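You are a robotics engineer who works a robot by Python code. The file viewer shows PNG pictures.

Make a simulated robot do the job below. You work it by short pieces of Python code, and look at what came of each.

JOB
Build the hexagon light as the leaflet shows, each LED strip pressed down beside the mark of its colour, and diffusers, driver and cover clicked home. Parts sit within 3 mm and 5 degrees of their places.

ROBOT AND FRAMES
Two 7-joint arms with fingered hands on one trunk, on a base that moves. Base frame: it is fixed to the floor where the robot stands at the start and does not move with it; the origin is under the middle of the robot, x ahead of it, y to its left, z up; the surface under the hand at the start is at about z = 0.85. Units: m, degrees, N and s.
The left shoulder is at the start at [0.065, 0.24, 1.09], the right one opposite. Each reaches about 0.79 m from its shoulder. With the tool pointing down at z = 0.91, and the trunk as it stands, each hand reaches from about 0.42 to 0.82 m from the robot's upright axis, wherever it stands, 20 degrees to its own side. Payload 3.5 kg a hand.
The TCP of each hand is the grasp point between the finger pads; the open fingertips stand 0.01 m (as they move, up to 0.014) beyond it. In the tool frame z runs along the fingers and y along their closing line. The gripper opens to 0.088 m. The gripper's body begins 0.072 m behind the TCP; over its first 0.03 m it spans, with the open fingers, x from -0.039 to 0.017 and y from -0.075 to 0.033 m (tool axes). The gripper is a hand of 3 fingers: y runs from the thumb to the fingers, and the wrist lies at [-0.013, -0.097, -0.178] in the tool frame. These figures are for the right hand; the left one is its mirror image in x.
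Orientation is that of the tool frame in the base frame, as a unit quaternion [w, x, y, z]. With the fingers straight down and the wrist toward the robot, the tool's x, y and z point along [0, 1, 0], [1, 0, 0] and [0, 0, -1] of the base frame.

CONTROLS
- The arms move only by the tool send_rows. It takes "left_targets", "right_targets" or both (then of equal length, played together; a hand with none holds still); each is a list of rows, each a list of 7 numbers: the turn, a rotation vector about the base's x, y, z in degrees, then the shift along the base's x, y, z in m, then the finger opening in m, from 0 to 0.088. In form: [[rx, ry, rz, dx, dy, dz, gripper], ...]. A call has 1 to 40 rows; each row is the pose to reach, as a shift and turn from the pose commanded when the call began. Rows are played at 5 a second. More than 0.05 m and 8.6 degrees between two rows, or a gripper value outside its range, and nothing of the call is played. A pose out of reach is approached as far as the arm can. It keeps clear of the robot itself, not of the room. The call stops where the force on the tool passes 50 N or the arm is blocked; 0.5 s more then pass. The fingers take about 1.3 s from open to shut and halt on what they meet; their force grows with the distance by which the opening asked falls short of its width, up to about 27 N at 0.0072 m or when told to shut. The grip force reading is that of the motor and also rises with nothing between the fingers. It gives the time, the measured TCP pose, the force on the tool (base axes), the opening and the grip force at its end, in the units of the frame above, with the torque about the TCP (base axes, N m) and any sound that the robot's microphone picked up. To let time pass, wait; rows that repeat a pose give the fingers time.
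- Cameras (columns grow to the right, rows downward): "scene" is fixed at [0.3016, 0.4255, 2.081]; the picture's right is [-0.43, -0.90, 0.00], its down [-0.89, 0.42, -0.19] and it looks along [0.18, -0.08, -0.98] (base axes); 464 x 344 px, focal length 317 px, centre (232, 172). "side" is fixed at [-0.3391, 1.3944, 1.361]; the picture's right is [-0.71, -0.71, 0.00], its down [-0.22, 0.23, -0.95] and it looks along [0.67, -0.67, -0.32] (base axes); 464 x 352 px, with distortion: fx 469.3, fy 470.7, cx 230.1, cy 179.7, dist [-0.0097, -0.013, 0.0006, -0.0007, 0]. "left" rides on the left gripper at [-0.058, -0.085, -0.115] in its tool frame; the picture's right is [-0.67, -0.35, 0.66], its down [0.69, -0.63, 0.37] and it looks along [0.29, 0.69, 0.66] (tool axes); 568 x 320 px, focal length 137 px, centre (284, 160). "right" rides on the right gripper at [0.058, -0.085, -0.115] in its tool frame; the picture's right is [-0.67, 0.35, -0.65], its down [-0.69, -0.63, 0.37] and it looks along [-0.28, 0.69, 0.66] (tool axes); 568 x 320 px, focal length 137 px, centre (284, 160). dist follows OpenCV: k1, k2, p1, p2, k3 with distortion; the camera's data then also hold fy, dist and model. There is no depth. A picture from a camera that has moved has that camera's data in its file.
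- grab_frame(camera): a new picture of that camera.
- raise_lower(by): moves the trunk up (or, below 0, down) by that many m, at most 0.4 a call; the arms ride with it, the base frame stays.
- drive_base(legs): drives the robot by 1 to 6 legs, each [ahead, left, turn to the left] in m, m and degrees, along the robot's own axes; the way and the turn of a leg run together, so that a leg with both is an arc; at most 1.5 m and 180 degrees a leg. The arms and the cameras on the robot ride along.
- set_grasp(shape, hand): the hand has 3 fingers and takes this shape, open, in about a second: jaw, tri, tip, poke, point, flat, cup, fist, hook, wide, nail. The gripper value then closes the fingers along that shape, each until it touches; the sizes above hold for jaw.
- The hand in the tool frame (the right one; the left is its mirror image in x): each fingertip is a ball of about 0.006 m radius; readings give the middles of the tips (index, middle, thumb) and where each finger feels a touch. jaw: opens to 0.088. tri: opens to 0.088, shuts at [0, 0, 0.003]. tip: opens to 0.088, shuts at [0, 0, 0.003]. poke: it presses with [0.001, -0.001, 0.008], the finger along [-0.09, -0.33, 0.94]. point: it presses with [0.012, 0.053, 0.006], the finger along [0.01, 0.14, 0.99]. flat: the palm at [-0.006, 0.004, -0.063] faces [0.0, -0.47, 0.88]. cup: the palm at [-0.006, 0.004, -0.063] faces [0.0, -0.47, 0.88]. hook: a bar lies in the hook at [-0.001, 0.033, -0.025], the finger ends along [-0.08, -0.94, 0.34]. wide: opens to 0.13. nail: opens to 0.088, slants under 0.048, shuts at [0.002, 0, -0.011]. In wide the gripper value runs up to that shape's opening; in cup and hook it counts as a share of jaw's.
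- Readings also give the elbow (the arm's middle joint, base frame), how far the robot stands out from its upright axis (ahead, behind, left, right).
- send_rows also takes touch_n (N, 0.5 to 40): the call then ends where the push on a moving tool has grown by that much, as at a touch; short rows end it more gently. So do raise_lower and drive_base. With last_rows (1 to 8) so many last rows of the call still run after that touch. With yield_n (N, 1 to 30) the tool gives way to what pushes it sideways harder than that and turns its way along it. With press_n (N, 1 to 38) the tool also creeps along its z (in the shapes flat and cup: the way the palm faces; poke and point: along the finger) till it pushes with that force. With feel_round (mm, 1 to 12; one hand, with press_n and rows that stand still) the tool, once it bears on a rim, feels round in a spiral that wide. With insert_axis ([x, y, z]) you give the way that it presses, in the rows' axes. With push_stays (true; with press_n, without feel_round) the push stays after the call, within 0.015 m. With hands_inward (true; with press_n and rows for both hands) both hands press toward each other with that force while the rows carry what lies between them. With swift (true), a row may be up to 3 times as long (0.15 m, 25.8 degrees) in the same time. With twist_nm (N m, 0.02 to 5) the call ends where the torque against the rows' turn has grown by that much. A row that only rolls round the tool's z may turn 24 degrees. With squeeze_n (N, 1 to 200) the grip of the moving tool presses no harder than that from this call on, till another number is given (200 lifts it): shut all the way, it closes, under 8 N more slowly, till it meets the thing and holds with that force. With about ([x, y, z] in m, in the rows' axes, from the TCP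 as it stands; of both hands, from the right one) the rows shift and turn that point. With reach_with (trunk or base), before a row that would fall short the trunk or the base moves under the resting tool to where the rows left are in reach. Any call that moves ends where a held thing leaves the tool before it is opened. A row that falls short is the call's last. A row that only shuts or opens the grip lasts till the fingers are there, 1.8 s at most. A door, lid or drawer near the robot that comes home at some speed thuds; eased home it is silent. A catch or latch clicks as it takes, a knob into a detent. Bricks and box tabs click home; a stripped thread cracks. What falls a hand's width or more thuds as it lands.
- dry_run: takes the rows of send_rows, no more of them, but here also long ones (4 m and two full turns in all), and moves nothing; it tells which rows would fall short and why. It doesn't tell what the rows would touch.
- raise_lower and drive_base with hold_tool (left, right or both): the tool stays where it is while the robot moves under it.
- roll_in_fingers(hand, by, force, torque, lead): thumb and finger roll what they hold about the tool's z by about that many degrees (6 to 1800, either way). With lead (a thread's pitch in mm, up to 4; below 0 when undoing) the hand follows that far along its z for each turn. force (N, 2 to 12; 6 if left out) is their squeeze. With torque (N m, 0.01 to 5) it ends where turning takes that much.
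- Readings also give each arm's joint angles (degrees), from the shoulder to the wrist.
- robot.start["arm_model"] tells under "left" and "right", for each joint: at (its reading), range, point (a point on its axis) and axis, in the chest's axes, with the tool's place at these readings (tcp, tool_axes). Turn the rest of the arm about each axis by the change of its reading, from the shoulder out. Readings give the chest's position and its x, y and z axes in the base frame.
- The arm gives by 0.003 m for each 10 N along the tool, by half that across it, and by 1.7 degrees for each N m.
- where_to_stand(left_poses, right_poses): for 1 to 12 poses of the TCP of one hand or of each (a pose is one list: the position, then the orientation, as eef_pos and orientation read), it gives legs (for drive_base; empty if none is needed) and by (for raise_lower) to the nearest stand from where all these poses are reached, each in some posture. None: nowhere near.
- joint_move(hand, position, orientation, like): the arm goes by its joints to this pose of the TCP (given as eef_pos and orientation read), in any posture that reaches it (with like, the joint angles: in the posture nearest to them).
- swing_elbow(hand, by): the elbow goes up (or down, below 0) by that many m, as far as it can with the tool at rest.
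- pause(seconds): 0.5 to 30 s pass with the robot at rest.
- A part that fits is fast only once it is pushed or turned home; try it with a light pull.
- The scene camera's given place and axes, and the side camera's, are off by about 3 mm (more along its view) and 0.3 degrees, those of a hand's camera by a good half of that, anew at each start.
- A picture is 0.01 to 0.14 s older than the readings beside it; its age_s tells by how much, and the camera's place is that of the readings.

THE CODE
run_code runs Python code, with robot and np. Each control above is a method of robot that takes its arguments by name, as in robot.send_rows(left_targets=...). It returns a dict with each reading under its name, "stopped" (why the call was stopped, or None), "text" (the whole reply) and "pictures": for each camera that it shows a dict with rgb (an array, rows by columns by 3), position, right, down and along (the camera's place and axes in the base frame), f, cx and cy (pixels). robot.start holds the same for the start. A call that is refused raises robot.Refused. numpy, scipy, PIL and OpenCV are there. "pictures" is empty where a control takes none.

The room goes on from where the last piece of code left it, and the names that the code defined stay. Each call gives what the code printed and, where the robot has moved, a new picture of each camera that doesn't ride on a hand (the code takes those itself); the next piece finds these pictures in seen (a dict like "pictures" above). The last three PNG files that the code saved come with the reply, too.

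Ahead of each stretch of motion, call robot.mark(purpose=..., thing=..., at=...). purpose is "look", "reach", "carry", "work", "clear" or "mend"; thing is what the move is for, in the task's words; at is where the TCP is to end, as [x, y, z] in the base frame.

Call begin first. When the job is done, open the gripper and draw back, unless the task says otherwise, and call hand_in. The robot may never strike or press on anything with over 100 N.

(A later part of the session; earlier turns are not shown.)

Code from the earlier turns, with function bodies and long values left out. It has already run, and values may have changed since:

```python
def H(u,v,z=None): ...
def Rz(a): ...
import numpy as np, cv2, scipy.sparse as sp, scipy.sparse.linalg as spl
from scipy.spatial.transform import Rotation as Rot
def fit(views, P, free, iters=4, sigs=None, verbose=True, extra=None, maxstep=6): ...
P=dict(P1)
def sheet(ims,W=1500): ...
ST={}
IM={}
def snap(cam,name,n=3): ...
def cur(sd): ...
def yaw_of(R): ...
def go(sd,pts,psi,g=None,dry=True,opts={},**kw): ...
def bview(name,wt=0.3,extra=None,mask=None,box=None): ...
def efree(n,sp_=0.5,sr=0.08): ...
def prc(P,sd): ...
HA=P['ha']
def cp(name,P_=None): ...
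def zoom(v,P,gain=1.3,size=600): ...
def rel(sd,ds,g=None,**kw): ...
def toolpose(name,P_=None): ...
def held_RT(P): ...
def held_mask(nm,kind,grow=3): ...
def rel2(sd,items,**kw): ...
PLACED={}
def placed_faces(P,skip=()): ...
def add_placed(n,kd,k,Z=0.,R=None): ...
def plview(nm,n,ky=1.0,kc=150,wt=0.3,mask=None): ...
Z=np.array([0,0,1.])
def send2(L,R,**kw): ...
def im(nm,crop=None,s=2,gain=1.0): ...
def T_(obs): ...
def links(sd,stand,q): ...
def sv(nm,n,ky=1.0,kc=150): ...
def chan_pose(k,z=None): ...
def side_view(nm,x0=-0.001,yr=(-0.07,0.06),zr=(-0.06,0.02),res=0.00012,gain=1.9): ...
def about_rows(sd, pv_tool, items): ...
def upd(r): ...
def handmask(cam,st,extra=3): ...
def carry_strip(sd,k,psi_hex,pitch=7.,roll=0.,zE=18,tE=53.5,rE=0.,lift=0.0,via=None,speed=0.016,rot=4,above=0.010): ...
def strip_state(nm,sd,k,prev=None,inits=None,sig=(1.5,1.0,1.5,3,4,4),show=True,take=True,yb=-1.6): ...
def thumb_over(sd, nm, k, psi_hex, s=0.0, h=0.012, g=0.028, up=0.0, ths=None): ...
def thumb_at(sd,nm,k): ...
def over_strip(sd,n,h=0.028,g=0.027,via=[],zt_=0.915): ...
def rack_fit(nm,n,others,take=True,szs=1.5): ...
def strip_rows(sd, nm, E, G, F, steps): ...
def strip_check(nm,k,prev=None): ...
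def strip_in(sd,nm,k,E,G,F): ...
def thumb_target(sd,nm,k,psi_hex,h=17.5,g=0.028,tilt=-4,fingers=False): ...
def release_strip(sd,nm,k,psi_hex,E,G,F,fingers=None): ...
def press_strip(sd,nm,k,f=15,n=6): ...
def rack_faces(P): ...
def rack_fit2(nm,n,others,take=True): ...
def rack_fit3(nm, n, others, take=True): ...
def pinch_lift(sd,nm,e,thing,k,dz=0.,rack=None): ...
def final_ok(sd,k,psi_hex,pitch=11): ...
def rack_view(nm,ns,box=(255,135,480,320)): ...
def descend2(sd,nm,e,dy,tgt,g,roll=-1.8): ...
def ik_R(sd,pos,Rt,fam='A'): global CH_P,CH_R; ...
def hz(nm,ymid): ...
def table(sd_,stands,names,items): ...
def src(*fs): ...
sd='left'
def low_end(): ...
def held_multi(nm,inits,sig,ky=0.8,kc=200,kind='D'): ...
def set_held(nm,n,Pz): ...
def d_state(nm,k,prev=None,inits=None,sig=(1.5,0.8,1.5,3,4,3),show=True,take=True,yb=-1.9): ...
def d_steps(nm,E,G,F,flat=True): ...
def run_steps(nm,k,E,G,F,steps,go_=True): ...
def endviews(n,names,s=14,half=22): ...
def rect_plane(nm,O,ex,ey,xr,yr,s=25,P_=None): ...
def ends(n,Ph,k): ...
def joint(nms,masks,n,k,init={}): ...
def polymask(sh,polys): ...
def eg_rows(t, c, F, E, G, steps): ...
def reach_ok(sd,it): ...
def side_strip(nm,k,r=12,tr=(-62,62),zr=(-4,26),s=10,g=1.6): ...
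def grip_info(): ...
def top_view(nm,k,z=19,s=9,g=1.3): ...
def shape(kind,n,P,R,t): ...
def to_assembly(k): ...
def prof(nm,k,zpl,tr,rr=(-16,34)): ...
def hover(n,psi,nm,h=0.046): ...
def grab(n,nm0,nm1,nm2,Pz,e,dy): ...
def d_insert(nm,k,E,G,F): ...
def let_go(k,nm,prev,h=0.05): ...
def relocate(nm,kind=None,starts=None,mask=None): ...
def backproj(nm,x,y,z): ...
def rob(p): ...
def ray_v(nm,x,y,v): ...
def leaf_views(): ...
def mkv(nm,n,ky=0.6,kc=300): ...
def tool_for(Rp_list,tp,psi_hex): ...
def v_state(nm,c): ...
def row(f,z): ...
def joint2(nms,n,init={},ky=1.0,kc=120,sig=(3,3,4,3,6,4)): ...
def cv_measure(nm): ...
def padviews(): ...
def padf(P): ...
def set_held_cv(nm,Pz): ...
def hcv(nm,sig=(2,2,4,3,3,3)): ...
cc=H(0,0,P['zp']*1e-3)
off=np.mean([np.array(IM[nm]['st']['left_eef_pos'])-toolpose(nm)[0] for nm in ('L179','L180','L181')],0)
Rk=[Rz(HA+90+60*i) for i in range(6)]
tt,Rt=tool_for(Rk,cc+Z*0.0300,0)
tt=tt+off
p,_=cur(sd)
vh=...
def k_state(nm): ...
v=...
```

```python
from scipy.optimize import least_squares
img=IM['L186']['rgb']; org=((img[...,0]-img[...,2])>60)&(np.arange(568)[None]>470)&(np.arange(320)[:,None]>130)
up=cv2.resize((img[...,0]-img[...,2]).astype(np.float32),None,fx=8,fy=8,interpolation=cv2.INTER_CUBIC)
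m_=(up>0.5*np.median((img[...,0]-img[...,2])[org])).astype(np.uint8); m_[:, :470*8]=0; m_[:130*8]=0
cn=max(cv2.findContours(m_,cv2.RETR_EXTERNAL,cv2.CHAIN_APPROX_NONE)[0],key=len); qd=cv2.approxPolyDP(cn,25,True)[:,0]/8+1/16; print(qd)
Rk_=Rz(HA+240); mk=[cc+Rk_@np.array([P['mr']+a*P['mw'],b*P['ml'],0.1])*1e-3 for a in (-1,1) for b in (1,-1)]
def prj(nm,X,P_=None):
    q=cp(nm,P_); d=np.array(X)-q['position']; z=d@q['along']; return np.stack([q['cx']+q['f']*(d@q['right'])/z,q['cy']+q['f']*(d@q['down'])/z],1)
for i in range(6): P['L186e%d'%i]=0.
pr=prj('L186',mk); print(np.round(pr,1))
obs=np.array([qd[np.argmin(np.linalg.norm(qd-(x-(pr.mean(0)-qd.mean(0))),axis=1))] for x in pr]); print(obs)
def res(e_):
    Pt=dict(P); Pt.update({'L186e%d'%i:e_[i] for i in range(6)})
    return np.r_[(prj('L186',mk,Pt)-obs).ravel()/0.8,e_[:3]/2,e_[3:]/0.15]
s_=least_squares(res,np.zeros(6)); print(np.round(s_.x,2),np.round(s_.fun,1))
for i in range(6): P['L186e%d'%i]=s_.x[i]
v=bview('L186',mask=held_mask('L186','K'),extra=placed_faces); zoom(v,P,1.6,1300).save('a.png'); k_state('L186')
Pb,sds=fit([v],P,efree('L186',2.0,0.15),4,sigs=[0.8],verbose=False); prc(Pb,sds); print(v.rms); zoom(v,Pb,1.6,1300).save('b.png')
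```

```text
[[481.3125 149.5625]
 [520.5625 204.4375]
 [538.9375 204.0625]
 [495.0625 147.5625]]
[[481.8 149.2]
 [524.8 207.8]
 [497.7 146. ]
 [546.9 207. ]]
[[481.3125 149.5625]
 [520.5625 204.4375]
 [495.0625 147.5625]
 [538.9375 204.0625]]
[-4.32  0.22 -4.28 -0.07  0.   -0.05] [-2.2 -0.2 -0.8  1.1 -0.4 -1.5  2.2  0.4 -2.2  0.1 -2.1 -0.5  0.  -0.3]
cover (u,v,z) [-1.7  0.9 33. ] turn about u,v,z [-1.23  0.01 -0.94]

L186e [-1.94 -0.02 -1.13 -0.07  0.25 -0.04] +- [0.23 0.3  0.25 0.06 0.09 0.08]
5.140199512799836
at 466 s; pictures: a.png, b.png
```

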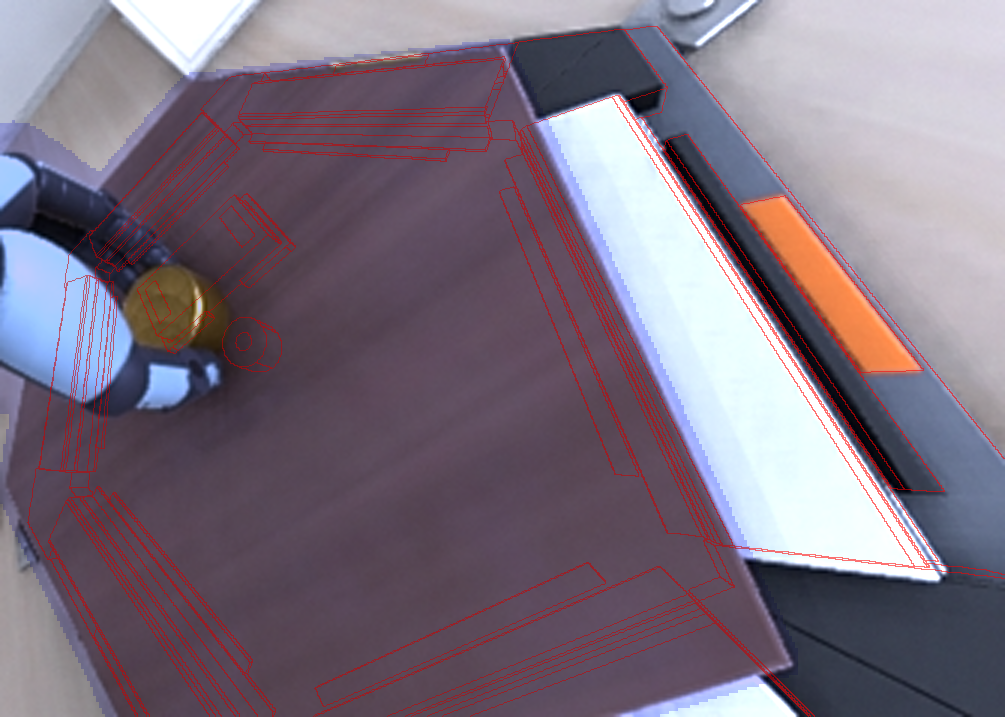

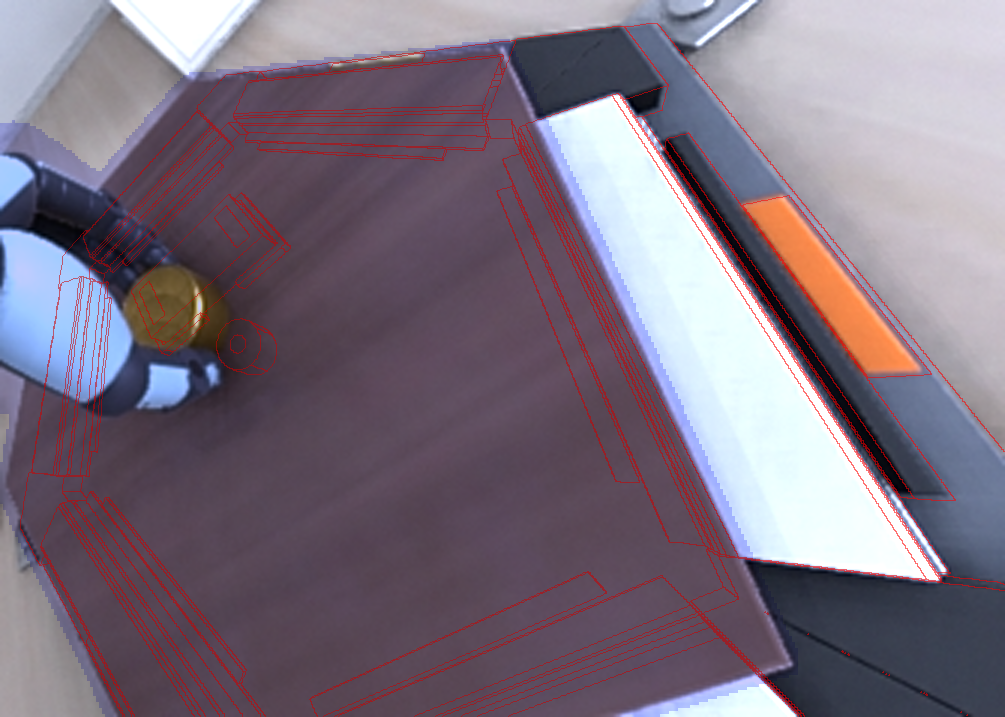

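```python
snap('scene','S37',8); snap('side','D37',8)
for nm,ref in (('D37','D31'),('S37','S31')):
    for i in range(6): P[nm+'e%d'%i]=P[ref+'e%d'%i]
sheet([im('S37',(195,115,300,225),7,1.6),im('D37',(230,140,355,220),6,1.7)]).save('c.png')
# hand camera, base edges only, diffusers masked
q=cp('L186'); bright=cv2.dilate((IM['L186']['rgb'].mean(2)>150).astype(np.uint8),np.ones((5,5)))>0
bright&=polymask((320,568),[[(405,115),(445,108),(555,275),(500,320),(430,320),(480,270)]])
for s0 in (s_.x,[Pb['L186e%d'%i] for i in range(6)]):
    for i in range(6): P['L186e%d'%i]=float(s0[i])
    v=bview('L186',mask=held_mask('L186','K')|bright,extra=placed_faces)
    Pc,sds=fit([v],P,efree('L186',3.0,0.25),6,sigs=[1.2,0.8],verbose=False); prc(Pc,sds); print(v.rms)
    P.update({k_:Pc[k_] for k_ in Pc if k_.startswith('L186e')}); k_state('L186')
zoom(v,P,1.6,1300).save('b.png')
```

```text
L186e [-1.73  0.52 -1.27  0.08  0.34  0.04] +- [0.48 0.57 0.51 0.1  0.17 0.15]
3.7419730721313065
cover (u,v,z) [-0.7 -0.7 28.8] turn about u,v,z [-1.43  0.17 -1.22]

L186e [-1.71  0.51 -1.23  0.1   0.34  0.05] +- [0.47 0.57 0.51 0.1  0.17 0.15]
3.7439590501697775
cover (u,v,z) [-0.6 -0.7 28.7] turn about u,v,z [-1.43  0.16 -1.24]
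at 466 s; pictures: c.png, b.png
```

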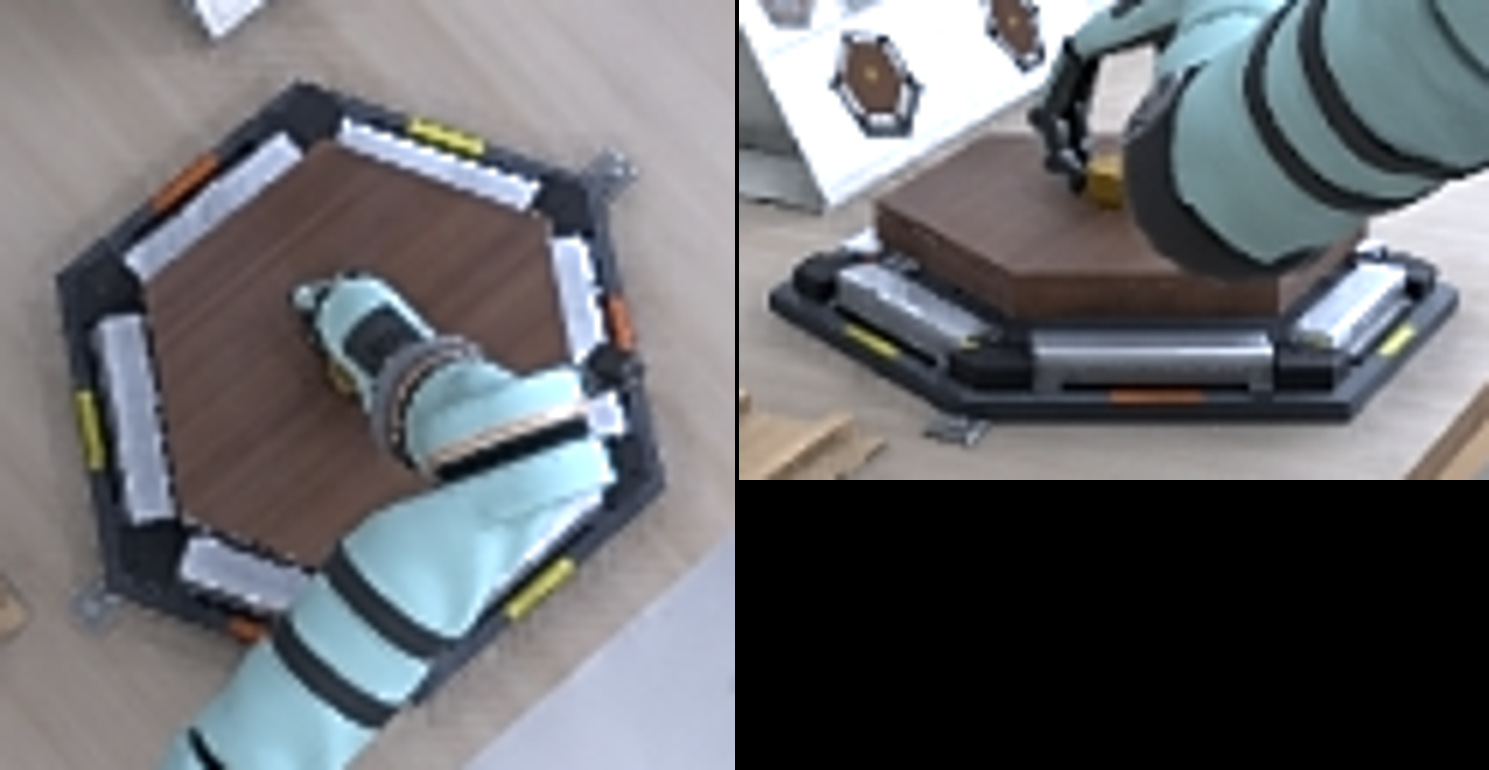

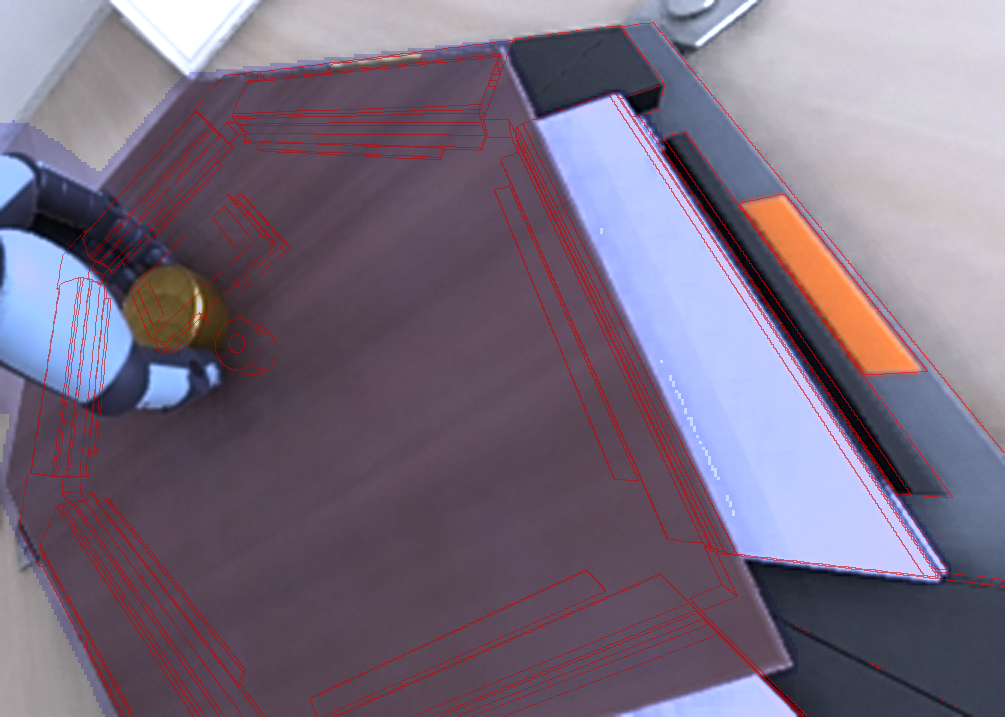

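```python
def cpoly(pts,x0,y0,s): return [(x0+x/s,y0+y/s) for x,y in pts]
mS=polymask('S37',[cpoly([(280,285),(340,260),(390,265),(440,325),(490,335),(520,360),(590,335),(650,345),(650,395),(620,400),(630,480),(570,530),(460,650),(380,780),(150,780),(250,630),(335,520),(400,465),(365,420),(320,400),(310,350)],195,115,7)])
mD=polymask('D37',[cpoly([(1025,110),(1060,20),(1130,-10),(1500,-10),(1500,175),(1380,220),(1310,280),(1230,295),(1160,265),(1115,215),(1060,200)],230-739/6,140,6)])
add_placed('cv','K',0,Z=29,R=0.)
for nm,m in (('D37',mD),('S37',mS)):
    v=bview(nm,mask=m,extra=placed_faces); fr={nm+'e%d'%i:(0.5 if i<3 else 0.03,P[nm+'e%d'%i],1.0 if i<3 else 0.05) for i in range(6)}
    Pb,sds=fit([v],P,fr,4,sigs=[1.2,0.8],verbose=False); print(nm,[round(Pb[k_]-P[k_],2) for k_ in fr],round(v.rms,1)); P.update({k_:Pb[k_] for k_ in fr})
def cv_fixed(nms,masks,init={}):
    vs=[plview(nm,'cv',ky=0.7,kc=200,mask=m) for nm,m in zip(nms,masks)]
    for v_ in vs:
        if v_.cam in 'SD': v_.cs=2
    Pi=dict(P); Pi.update({'cv_'+a:b for a,b in init.items()})
    fr={'cv_'+k_:(st,init.get(k_,0),s) for k_,s,st in zip('xyzarp',(3,3,4,3,3,3),(0.4,0.4,0.4,0.3,0.4,0.4))}
    Ph,sds=fit(vs,Pi,fr,7,sigs=[1.6,1.2,0.8],verbose=False);prc(Ph,sds); print([round(v_.rms,1) for v_ in vs]); return Ph,vs
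Ph,vs=cv_fixed(['D37','S37'],[mD,mS])
sheet([zoom(v_,Ph,1.5,700) for v_ in vs]).save('a.png')
```

```text
D37 [np.float64(0.13), np.float64(1.26), np.float64(0.06), np.float64(0.07), np.float64(-0.01), np.float64(0.01)] 3.2
S37 [np.float64(-0.33), np.float64(-0.09), np.float64(0.36), np.float64(-0.01), np.float64(-0.02), np.float64(-0.0)] 3.7
cv_x=-1.92(0.57)  cv_y=0.78(0.55)  cv_z=2.00(0.99)  cv_a=-0.92(0.28)  cv_r=-0.57(0.45)  cv_p=1.70(0.48)
[2.6, 3.2]
at 466 s; pictures: a.png
```

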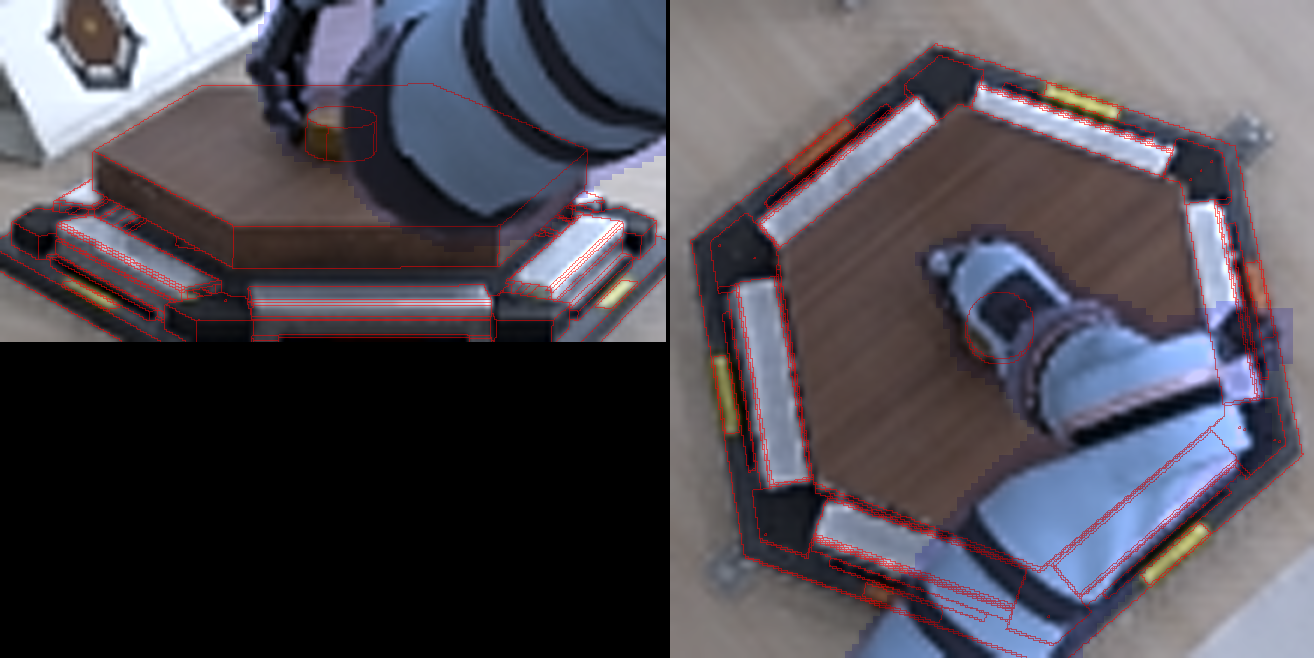

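```python
d,ang,t,tp=k_state('L186')
d_=np.array([-0.8,-0.3,29.3]); ang_=np.array([-1.45,0.0,-1.15])
tp=cc+Rz(HA)@d_*1e-3; t=tp+(toolpose('L186')[0]-(toolpose('L186')[0]+toolpose('L186')[1]@held_RT(P)[1]))
rv=-(Rz(HA)@ang_)
def krow(f,z,rv,t,tp):
    Rf=Rot.from_rotvec(np.radians(rv*f)); tgt=tp+(cc-tp)*[f,f,0]; tgt[2]=cc[2]+z*1e-3
    return (rv*f,tgt+Rf.apply(t-tp)-t,0.0)
r=rel2(sd,[krow(0.7,26.5,rv,t,tp),krow(1,23,rv,t,tp),krow(1,21.5,rv,t,tp)]); grip_info()
def k_look(nm,prev):
    snap(sd,nm,2)
    vh=held_multi(nm,[tuple(P['h_'+k_] for k_ in 'xyzarp')],(2,2,4,3,3,3),kind='K',ky=0.7,kc=250)
    bright=cv2.dilate((IM[nm]['rgb'].mean(2)>150).astype(np.uint8),np.ones((5,5)))>0
    bright&=polymask((320,568),[[(400,105),(448,98),(568,270),(568,320),(420,320),(470,270)]])
    for i in range(6): P[nm+'e%d'%i]=P[prev+'e%d'%i]
    PLACED.pop('cv',None)
    v=bview(nm,mask=held_mask(nm,'K')|bright,extra=placed_faces)
    Pc,sds=fit([v],P,efree(nm,3.0,0.25),7,sigs=[2.0,1.6,1.2,0.8],verbose=False); prc(Pc,sds); print('rms',v.rms)
    P.update({k_:Pc[k_] for k_ in Pc if k_.startswith(nm+'e')}); zoom(v,P,1.6,1300).save('b.png'); zoom(vh,P,1.4,800).save('c.png')
    return k_state(nm)
d,ang,t,tp=k_look('L187','L186')
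snap('scene','S38',8); snap('side','D38b',8)
for nm,ref in (('D38b','D37'),('S38','S37')):
    for i in range(6): P[nm+'e%d'%i]=P[ref+'e%d'%i]
add_placed('cv','K',0,Z=22,R=0.)
Ph,vs=cv_fixed(['D38b','S38'],[cv2.dilate(mD.astype(np.uint8),np.ones((5,3)))>0,mS])
sheet([zoom(v_,Ph,1.5,700) for v_ in vs]).save('a.png')
```

```text
cover (u,v,z) [-0.6 -0.7 28.7] turn about u,v,z [-1.43  0.16 -1.24]
left t=466.7 pos [510.9 265.7 916.2] yaw 16.24 tilt [ 2.36 -0.48] F [-0.3, 0.8, -2.5] w 0.0304 gf 8.2 q [52, 25, -17, 69, 42, -124, 114] elb [0.28 0.49 1.03]
    {'left_touch': [[-0.0039, 0.0169, 0.0037], [0.0069, 0.0176, 0.0032], [-0.0004, -0.0193, 0.0034]], "left joints allow a turn about the tool's z of": [130.0, -40.0]}
tips [[-4.3, 20.6, 3.7], [10.3, 21.0, 3.0], [0.5, -23.4, 3.5]] touch [[-0.0039, 0.0169, 0.0037], [0.0069, 0.0176, 0.0032], [-0.0004, -0.0193, 0.0034]]
L187 h_x=-0.17 h_y=-2.64 h_z=32.40 h_a=-0.25 h_r=0.27 h_p=2.93 rms 5.9

L187e [-1.25  0.79  0.41  0.05  0.53  0.09] +- [0.33 0.39 0.28 0.07 0.12 0.11]
rms 3.7956211900395345
cover (u,v,z) [ 0.3 -0.6 19.5] turn about u,v,z [-1.02 -0.53  0.8 ]
cv_x=-1.39(0.42)  cv_y=1.49(0.46)  cv_z=1.77(0.62)  cv_a=0.87(0.39)  cv_r=-0.45(0.30)  cv_p=0.80(0.34)
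[2.1, 3.1]
at 467 s; pictures: scene, side, b.png, c.png, a.png
```

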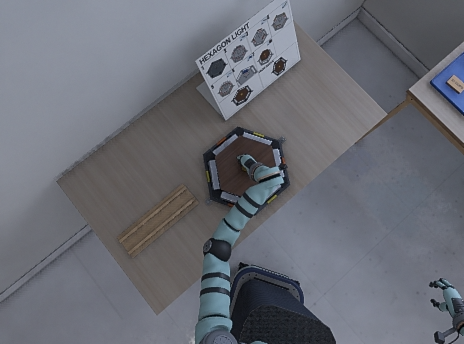

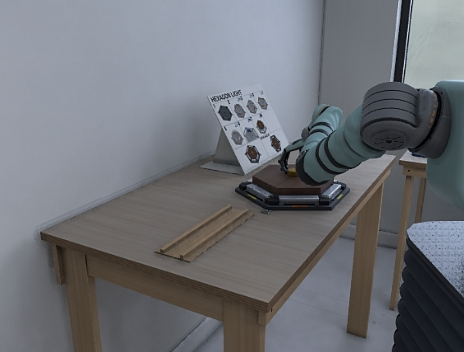

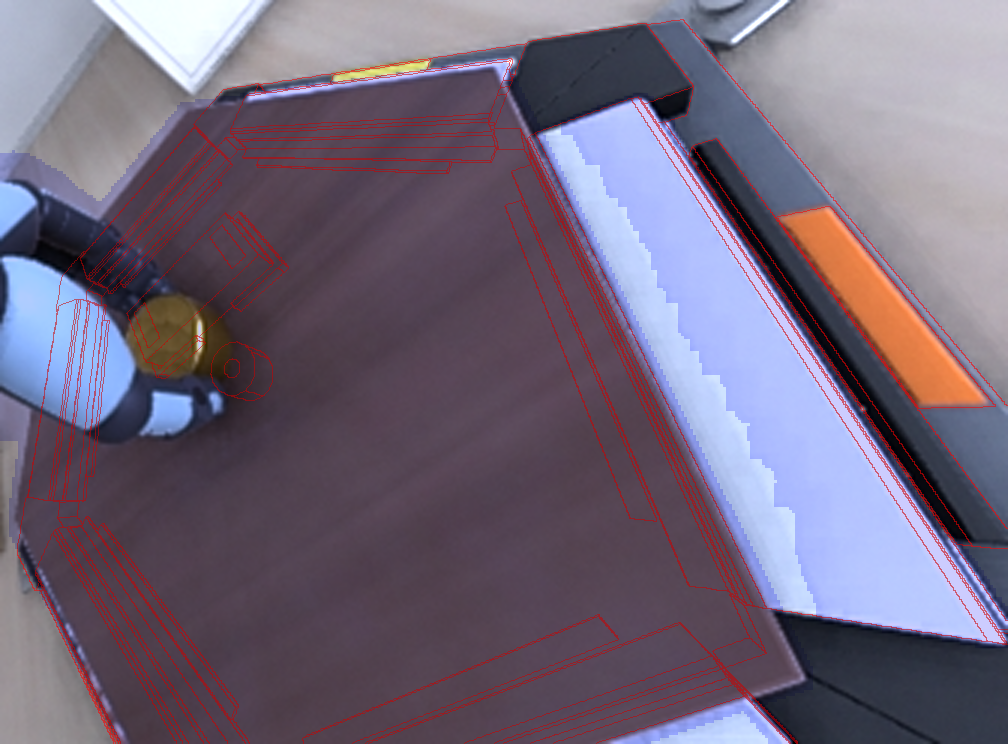

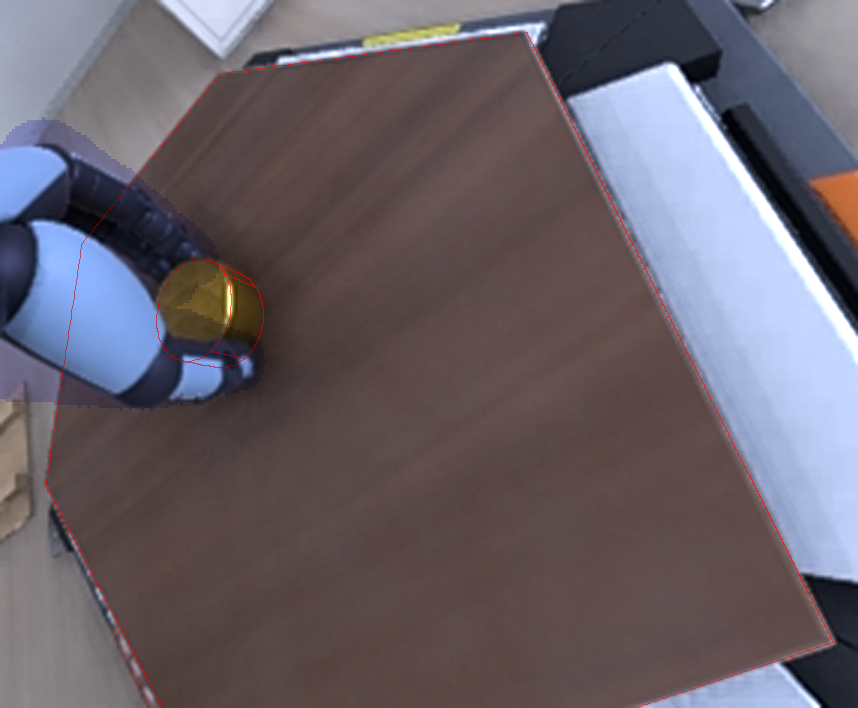

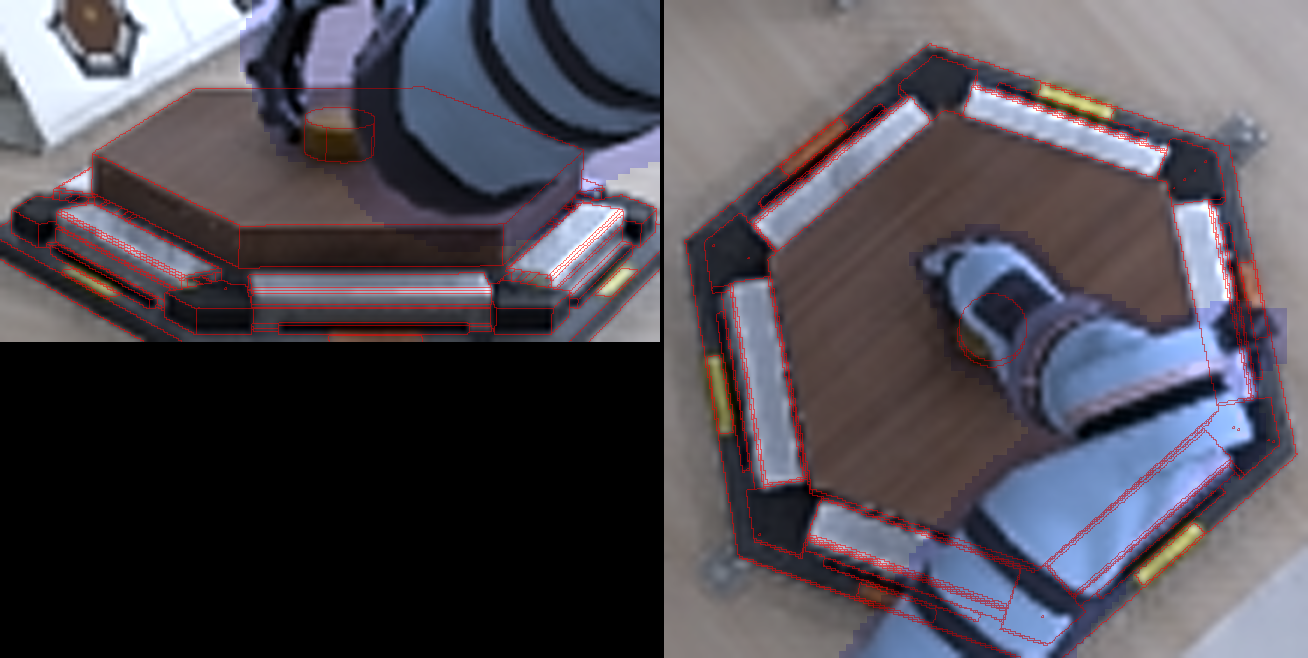

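```python
robot.mark(purpose='work',thing='cover',at=[float(x) for x in cc+Z*0.034])
rv=-(Rz(HA)@np.array([-0.5,-0.4,0.6])); dxy=Rz(HA)@np.array([0.0002,0,0])
it=[(rv*f,dxy*f-Z*z*1e-3,0.0) for f,z in ((1,2),(1,5),(1,9),(1,13),(1,16),(1,19),(1,21),(1,22.5))]
r=rel2(sd,it,touch_n=7); grip_info(); print(r['stopped'],r.get('heard'))
d,ang,t,tp=k_look('L188','L187'); im('L188',None,2,1.3).save('a.png')
```

```text
STOPPED: stopped in row 8 (left hand): the force on the tool changed by as much as was asked; the commanded pose now lies on the row's line, as far along as the tool got
left t=469.0 pos [510.1 264.7 898.7] yaw 15.67 tilt [ 2.54 -0.06] F [0.9, -1.3, 0.0] w 0.0332 gf 7.8 q [51, 25, -19, 67, 40, -120, 113] elb [0.28 0.49 1.03]
    {'left_touch': [[-0.0036, 0.0175, 0.0024], [0.0073, 0.0174, 0.0027], [0.0008, -0.0192, 0.0024]], "left joints allow a turn about the tool's z of": [130.0, -40.0], 'heard': 'snap', 'stopped in row 8 (left hand)': "the force on the tool changed by as much as was asked; the commanded pose now lies on the row's line, as far along as the tool got"}
tips [[-4.0, 20.6, 3.3], [7.5, 21.2, 2.5], [0.7, -24.1, 1.8]] touch [[-0.0036, 0.0175, 0.0024], [0.0073, 0.0174, 0.0027], [0.0008, -0.0192, 0.0024]]
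stopped in row 8 (left hand): the force on the tool changed by as much as was asked; the commanded pose now lies on the row's line, as far along as the tool got snap
L188 h_x=0.22 h_y=-3.07 h_z=30.83 h_a=-1.02 h_r=0.80 h_p=2.58 rms 5.7

L188e [-1.97  0.3  -0.59 -0.23  0.15 -0.06] +- [0.27 0.21 0.14 0.04 0.08 0.06]
rms 4.713425955222004
cover (u,v,z) [-0.2 -0.1  2.9] turn about u,v,z [-0.12  0.49 -0.21]
at 469 s; pictures: scene, side, b.png, c.png, a.png
```

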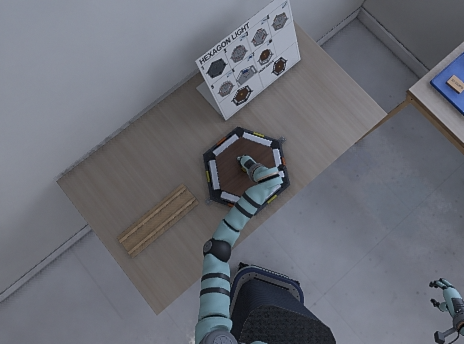

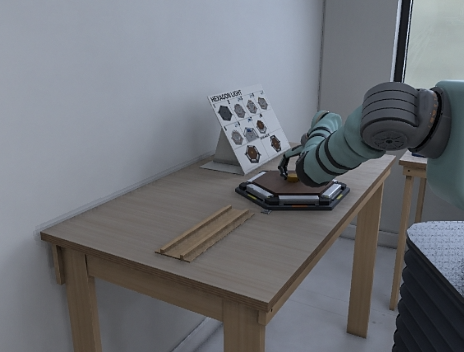

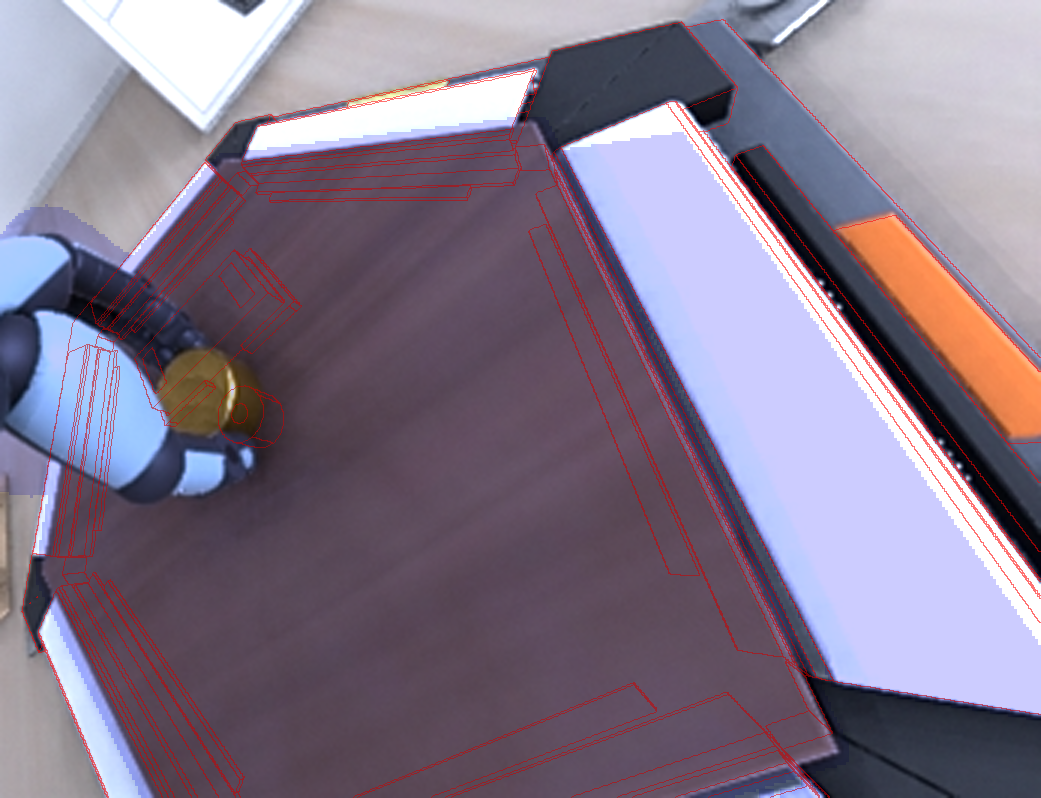

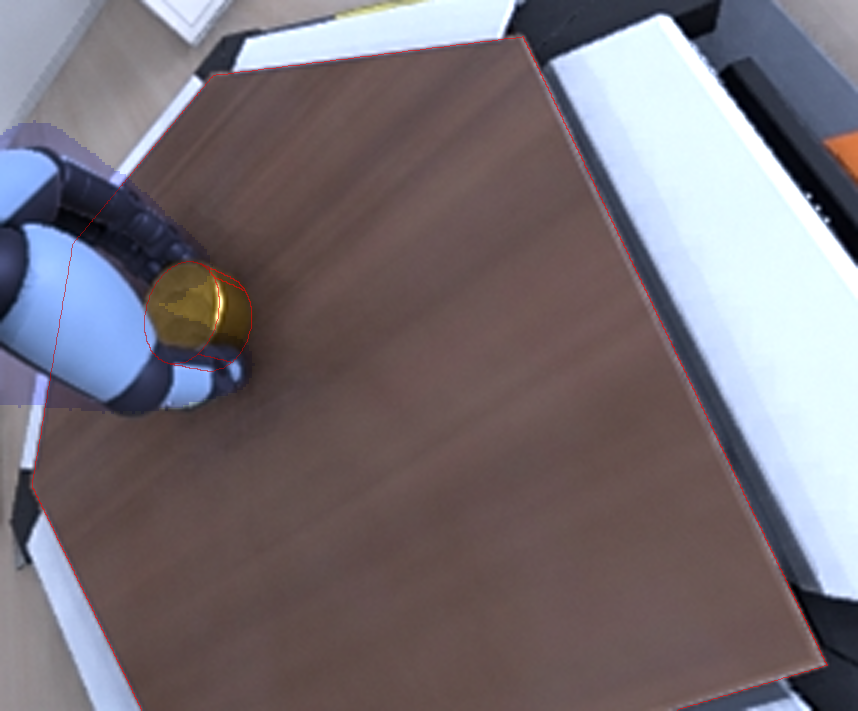

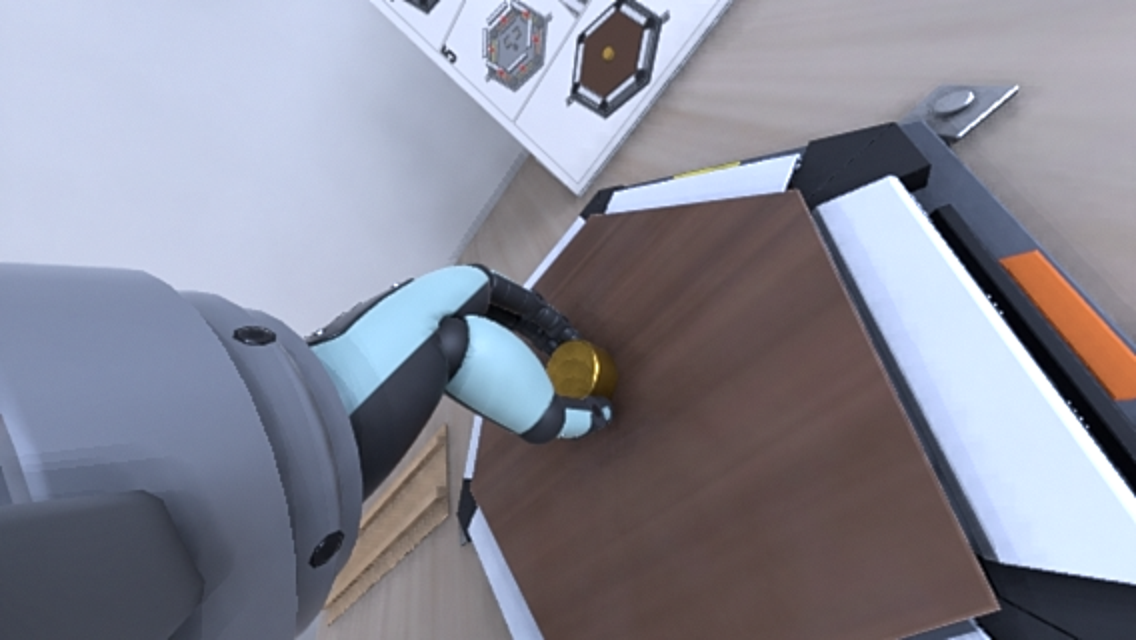

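```python
r=rel(sd,[-Z*0.002,-Z*0.004,-Z*0.004]); print(r.get('heard')); grip_info()
d,ang,t,tp=k_look('L189','L188')
r=rel(sd,[Z*0.003,Z*0.0055,Z*0.0055]); print(r.get('heard')); grip_info()
d,ang,t,tp=k_look('L190','L189')
```

```text
left t=469.6 pos [510.8 264.8 897.8] yaw 15.83 tilt [2.45 0.01] F [-0.3, -0.1, 5.7] w 0.0333 gf 7.8 q [51, 25, -19, 67, 40, -119, 113] elb [0.28 0.49 1.03]
    {'left_touch': [[-0.004, 0.0171, 0.0031], [0.0066, 0.0173, 0.0029], [0.0008, -0.0181, 0.0024]], "left joints allow a turn about the tool's z of": [130.0, -40.0]}
None
tips [[-4.0, 20.6, 3.3], [7.5, 21.2, 2.5], [0.7, -24.1, 1.8]] touch [[-0.004, 0.0171, 0.0031], [0.0066, 0.0173, 0.0029], [0.0008, -0.0181, 0.0024]]
L189 h_x=0.24 h_y=-2.94 h_z=30.26 h_a=-1.03 h_r=0.86 h_p=2.50 rms 5.6

L189e [-3.28  1.08 -0.71 -0.31  0.29 -0.07] +- [0.28 0.22 0.14 0.04 0.08 0.06]
rms 4.631928422878328
cover (u,v,z) [-0.2 -0.   2.9] turn about u,v,z [-0.14  0.51 -0.22]
left t=470.4 pos [510.9 264.6 898.3] yaw 15.67 tilt [2.45 0.01] F [-0.7, -1.2, -2.6] w 0.0332 gf 8.2 q [51, 25, -18, 67, 40, -120, 113] elb [0.27 0.49 1.03]
    {'left_touch': [[-0.0036, 0.0171, 0.0024], [0.0065, 0.0165, 0.0031], [0.0013, -0.0191, 0.0023]], "left joints allow a turn about the tool's z of": [130.0, -40.0]}
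None
tips [[-4.0, 20.6, 3.3], [7.5, 21.2, 2.5], [0.7, -24.1, 1.8]] touch [[-0.0036, 0.0171, 0.0024], [0.0065, 0.0165, 0.0031], [0.0013, -0.0191, 0.0023]]
L190 h_x=0.13 h_y=-3.02 h_z=31.12 h_a=-1.03 h_r=0.76 h_p=2.58 rms 5.6

L190e [-3.05  1.05 -0.44 -0.15  0.55 -0.09] +- [0.3  0.23 0.15 0.04 0.08 0.06]
rms 4.880056845010614
cover (u,v,z) [0.1 0.6 3. ] turn about u,v,z [-0.33  0.6  -0.39]
at 470 s; pictures: scene, side, b.png, c.png
```

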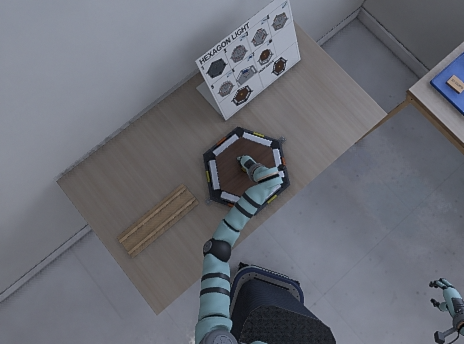

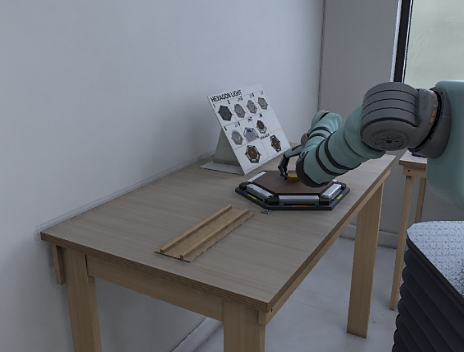

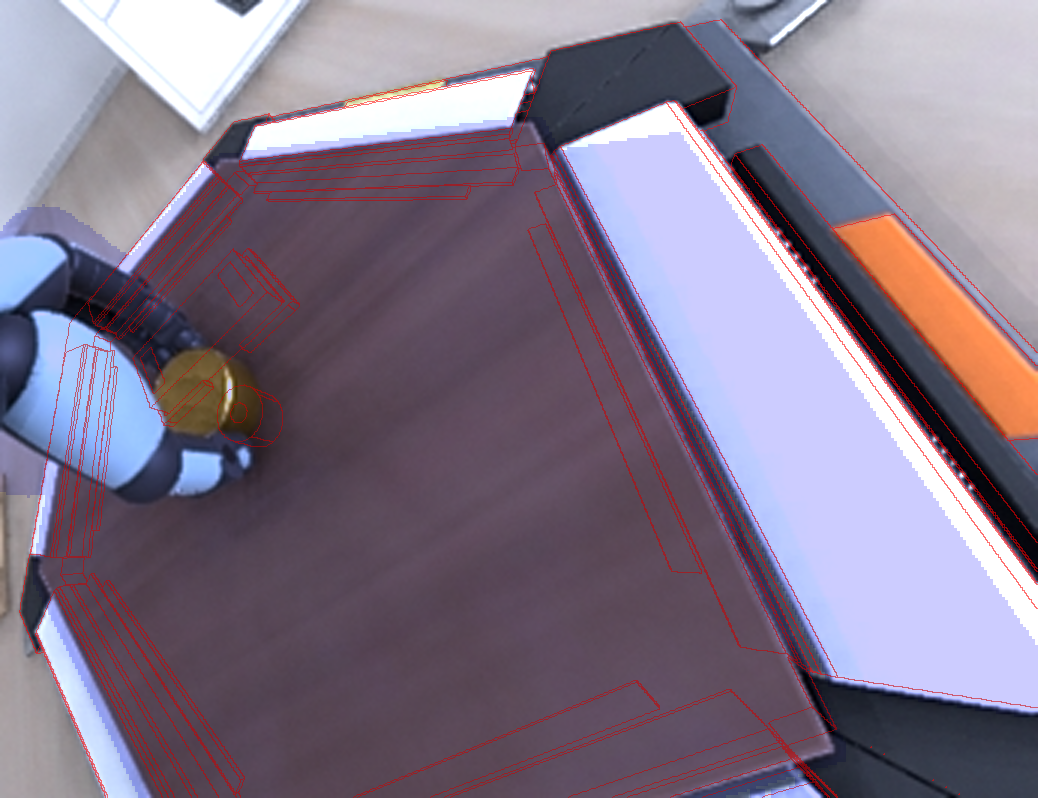

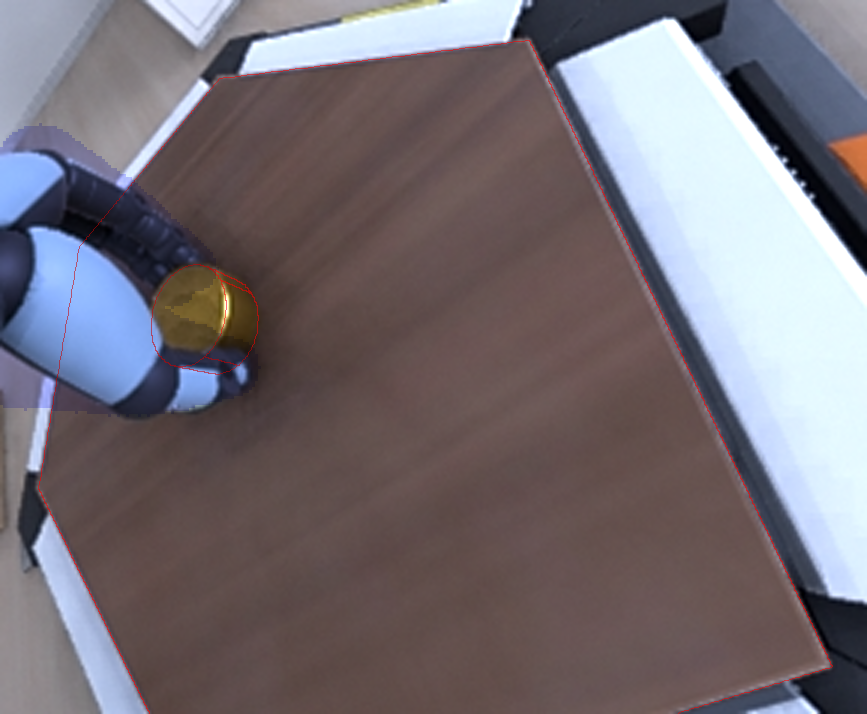

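```python
r=rel(sd,[Z*0.002,Z*0.002,Z*0.002]); print(r.get('heard')); grip_info()
d,ang,t,tp=k_look('L191','L188')
```

```text
left t=471.1 pos [510.8 264.4 900.8] yaw 15.67 tilt [2.45 0.01] F [-0.5, -1.1, -5.0] w 0.0330 gf 8.2 q [51, 25, -18, 67, 40, -121, 113] elb [0.28 0.49 1.03]
    {'left_mean force': [-0.04, -0.35, -4.57], 'left_touch': [[-0.004, 0.0157, 0.0029], [0.0079, 0.0173, 0.0036], [0.0009, -0.0197, 0.0015]], 'right_mean force': [0.21, 0.56, -0.3], "left joints allow a turn about the tool's z of": [130.0, -40.0]}
None
tips [[-4.0, 20.6, 3.3], [7.5, 21.2, 2.5], [0.7, -24.1, 1.8]] touch [[-0.004, 0.0157, 0.0029], [0.0079, 0.0173, 0.0036], [0.0009, -0.0197, 0.0015]]
L191 h_x=0.37 h_y=-3.06 h_z=33.17 h_a=-1.03 h_r=0.72 h_p=2.57 rms 5.7

L191e [-2.18 -0.55  0.71 -0.36  0.24 -0.01] +- [0.27 0.2  0.13 0.04 0.08 0.06]
rms 4.790924186799005
cover (u,v,z) [-0.2 -0.3  2.8] turn about u,v,z [-0.11  0.41 -0.19]
at 471 s; pictures: scene, side, b.png, c.png
```

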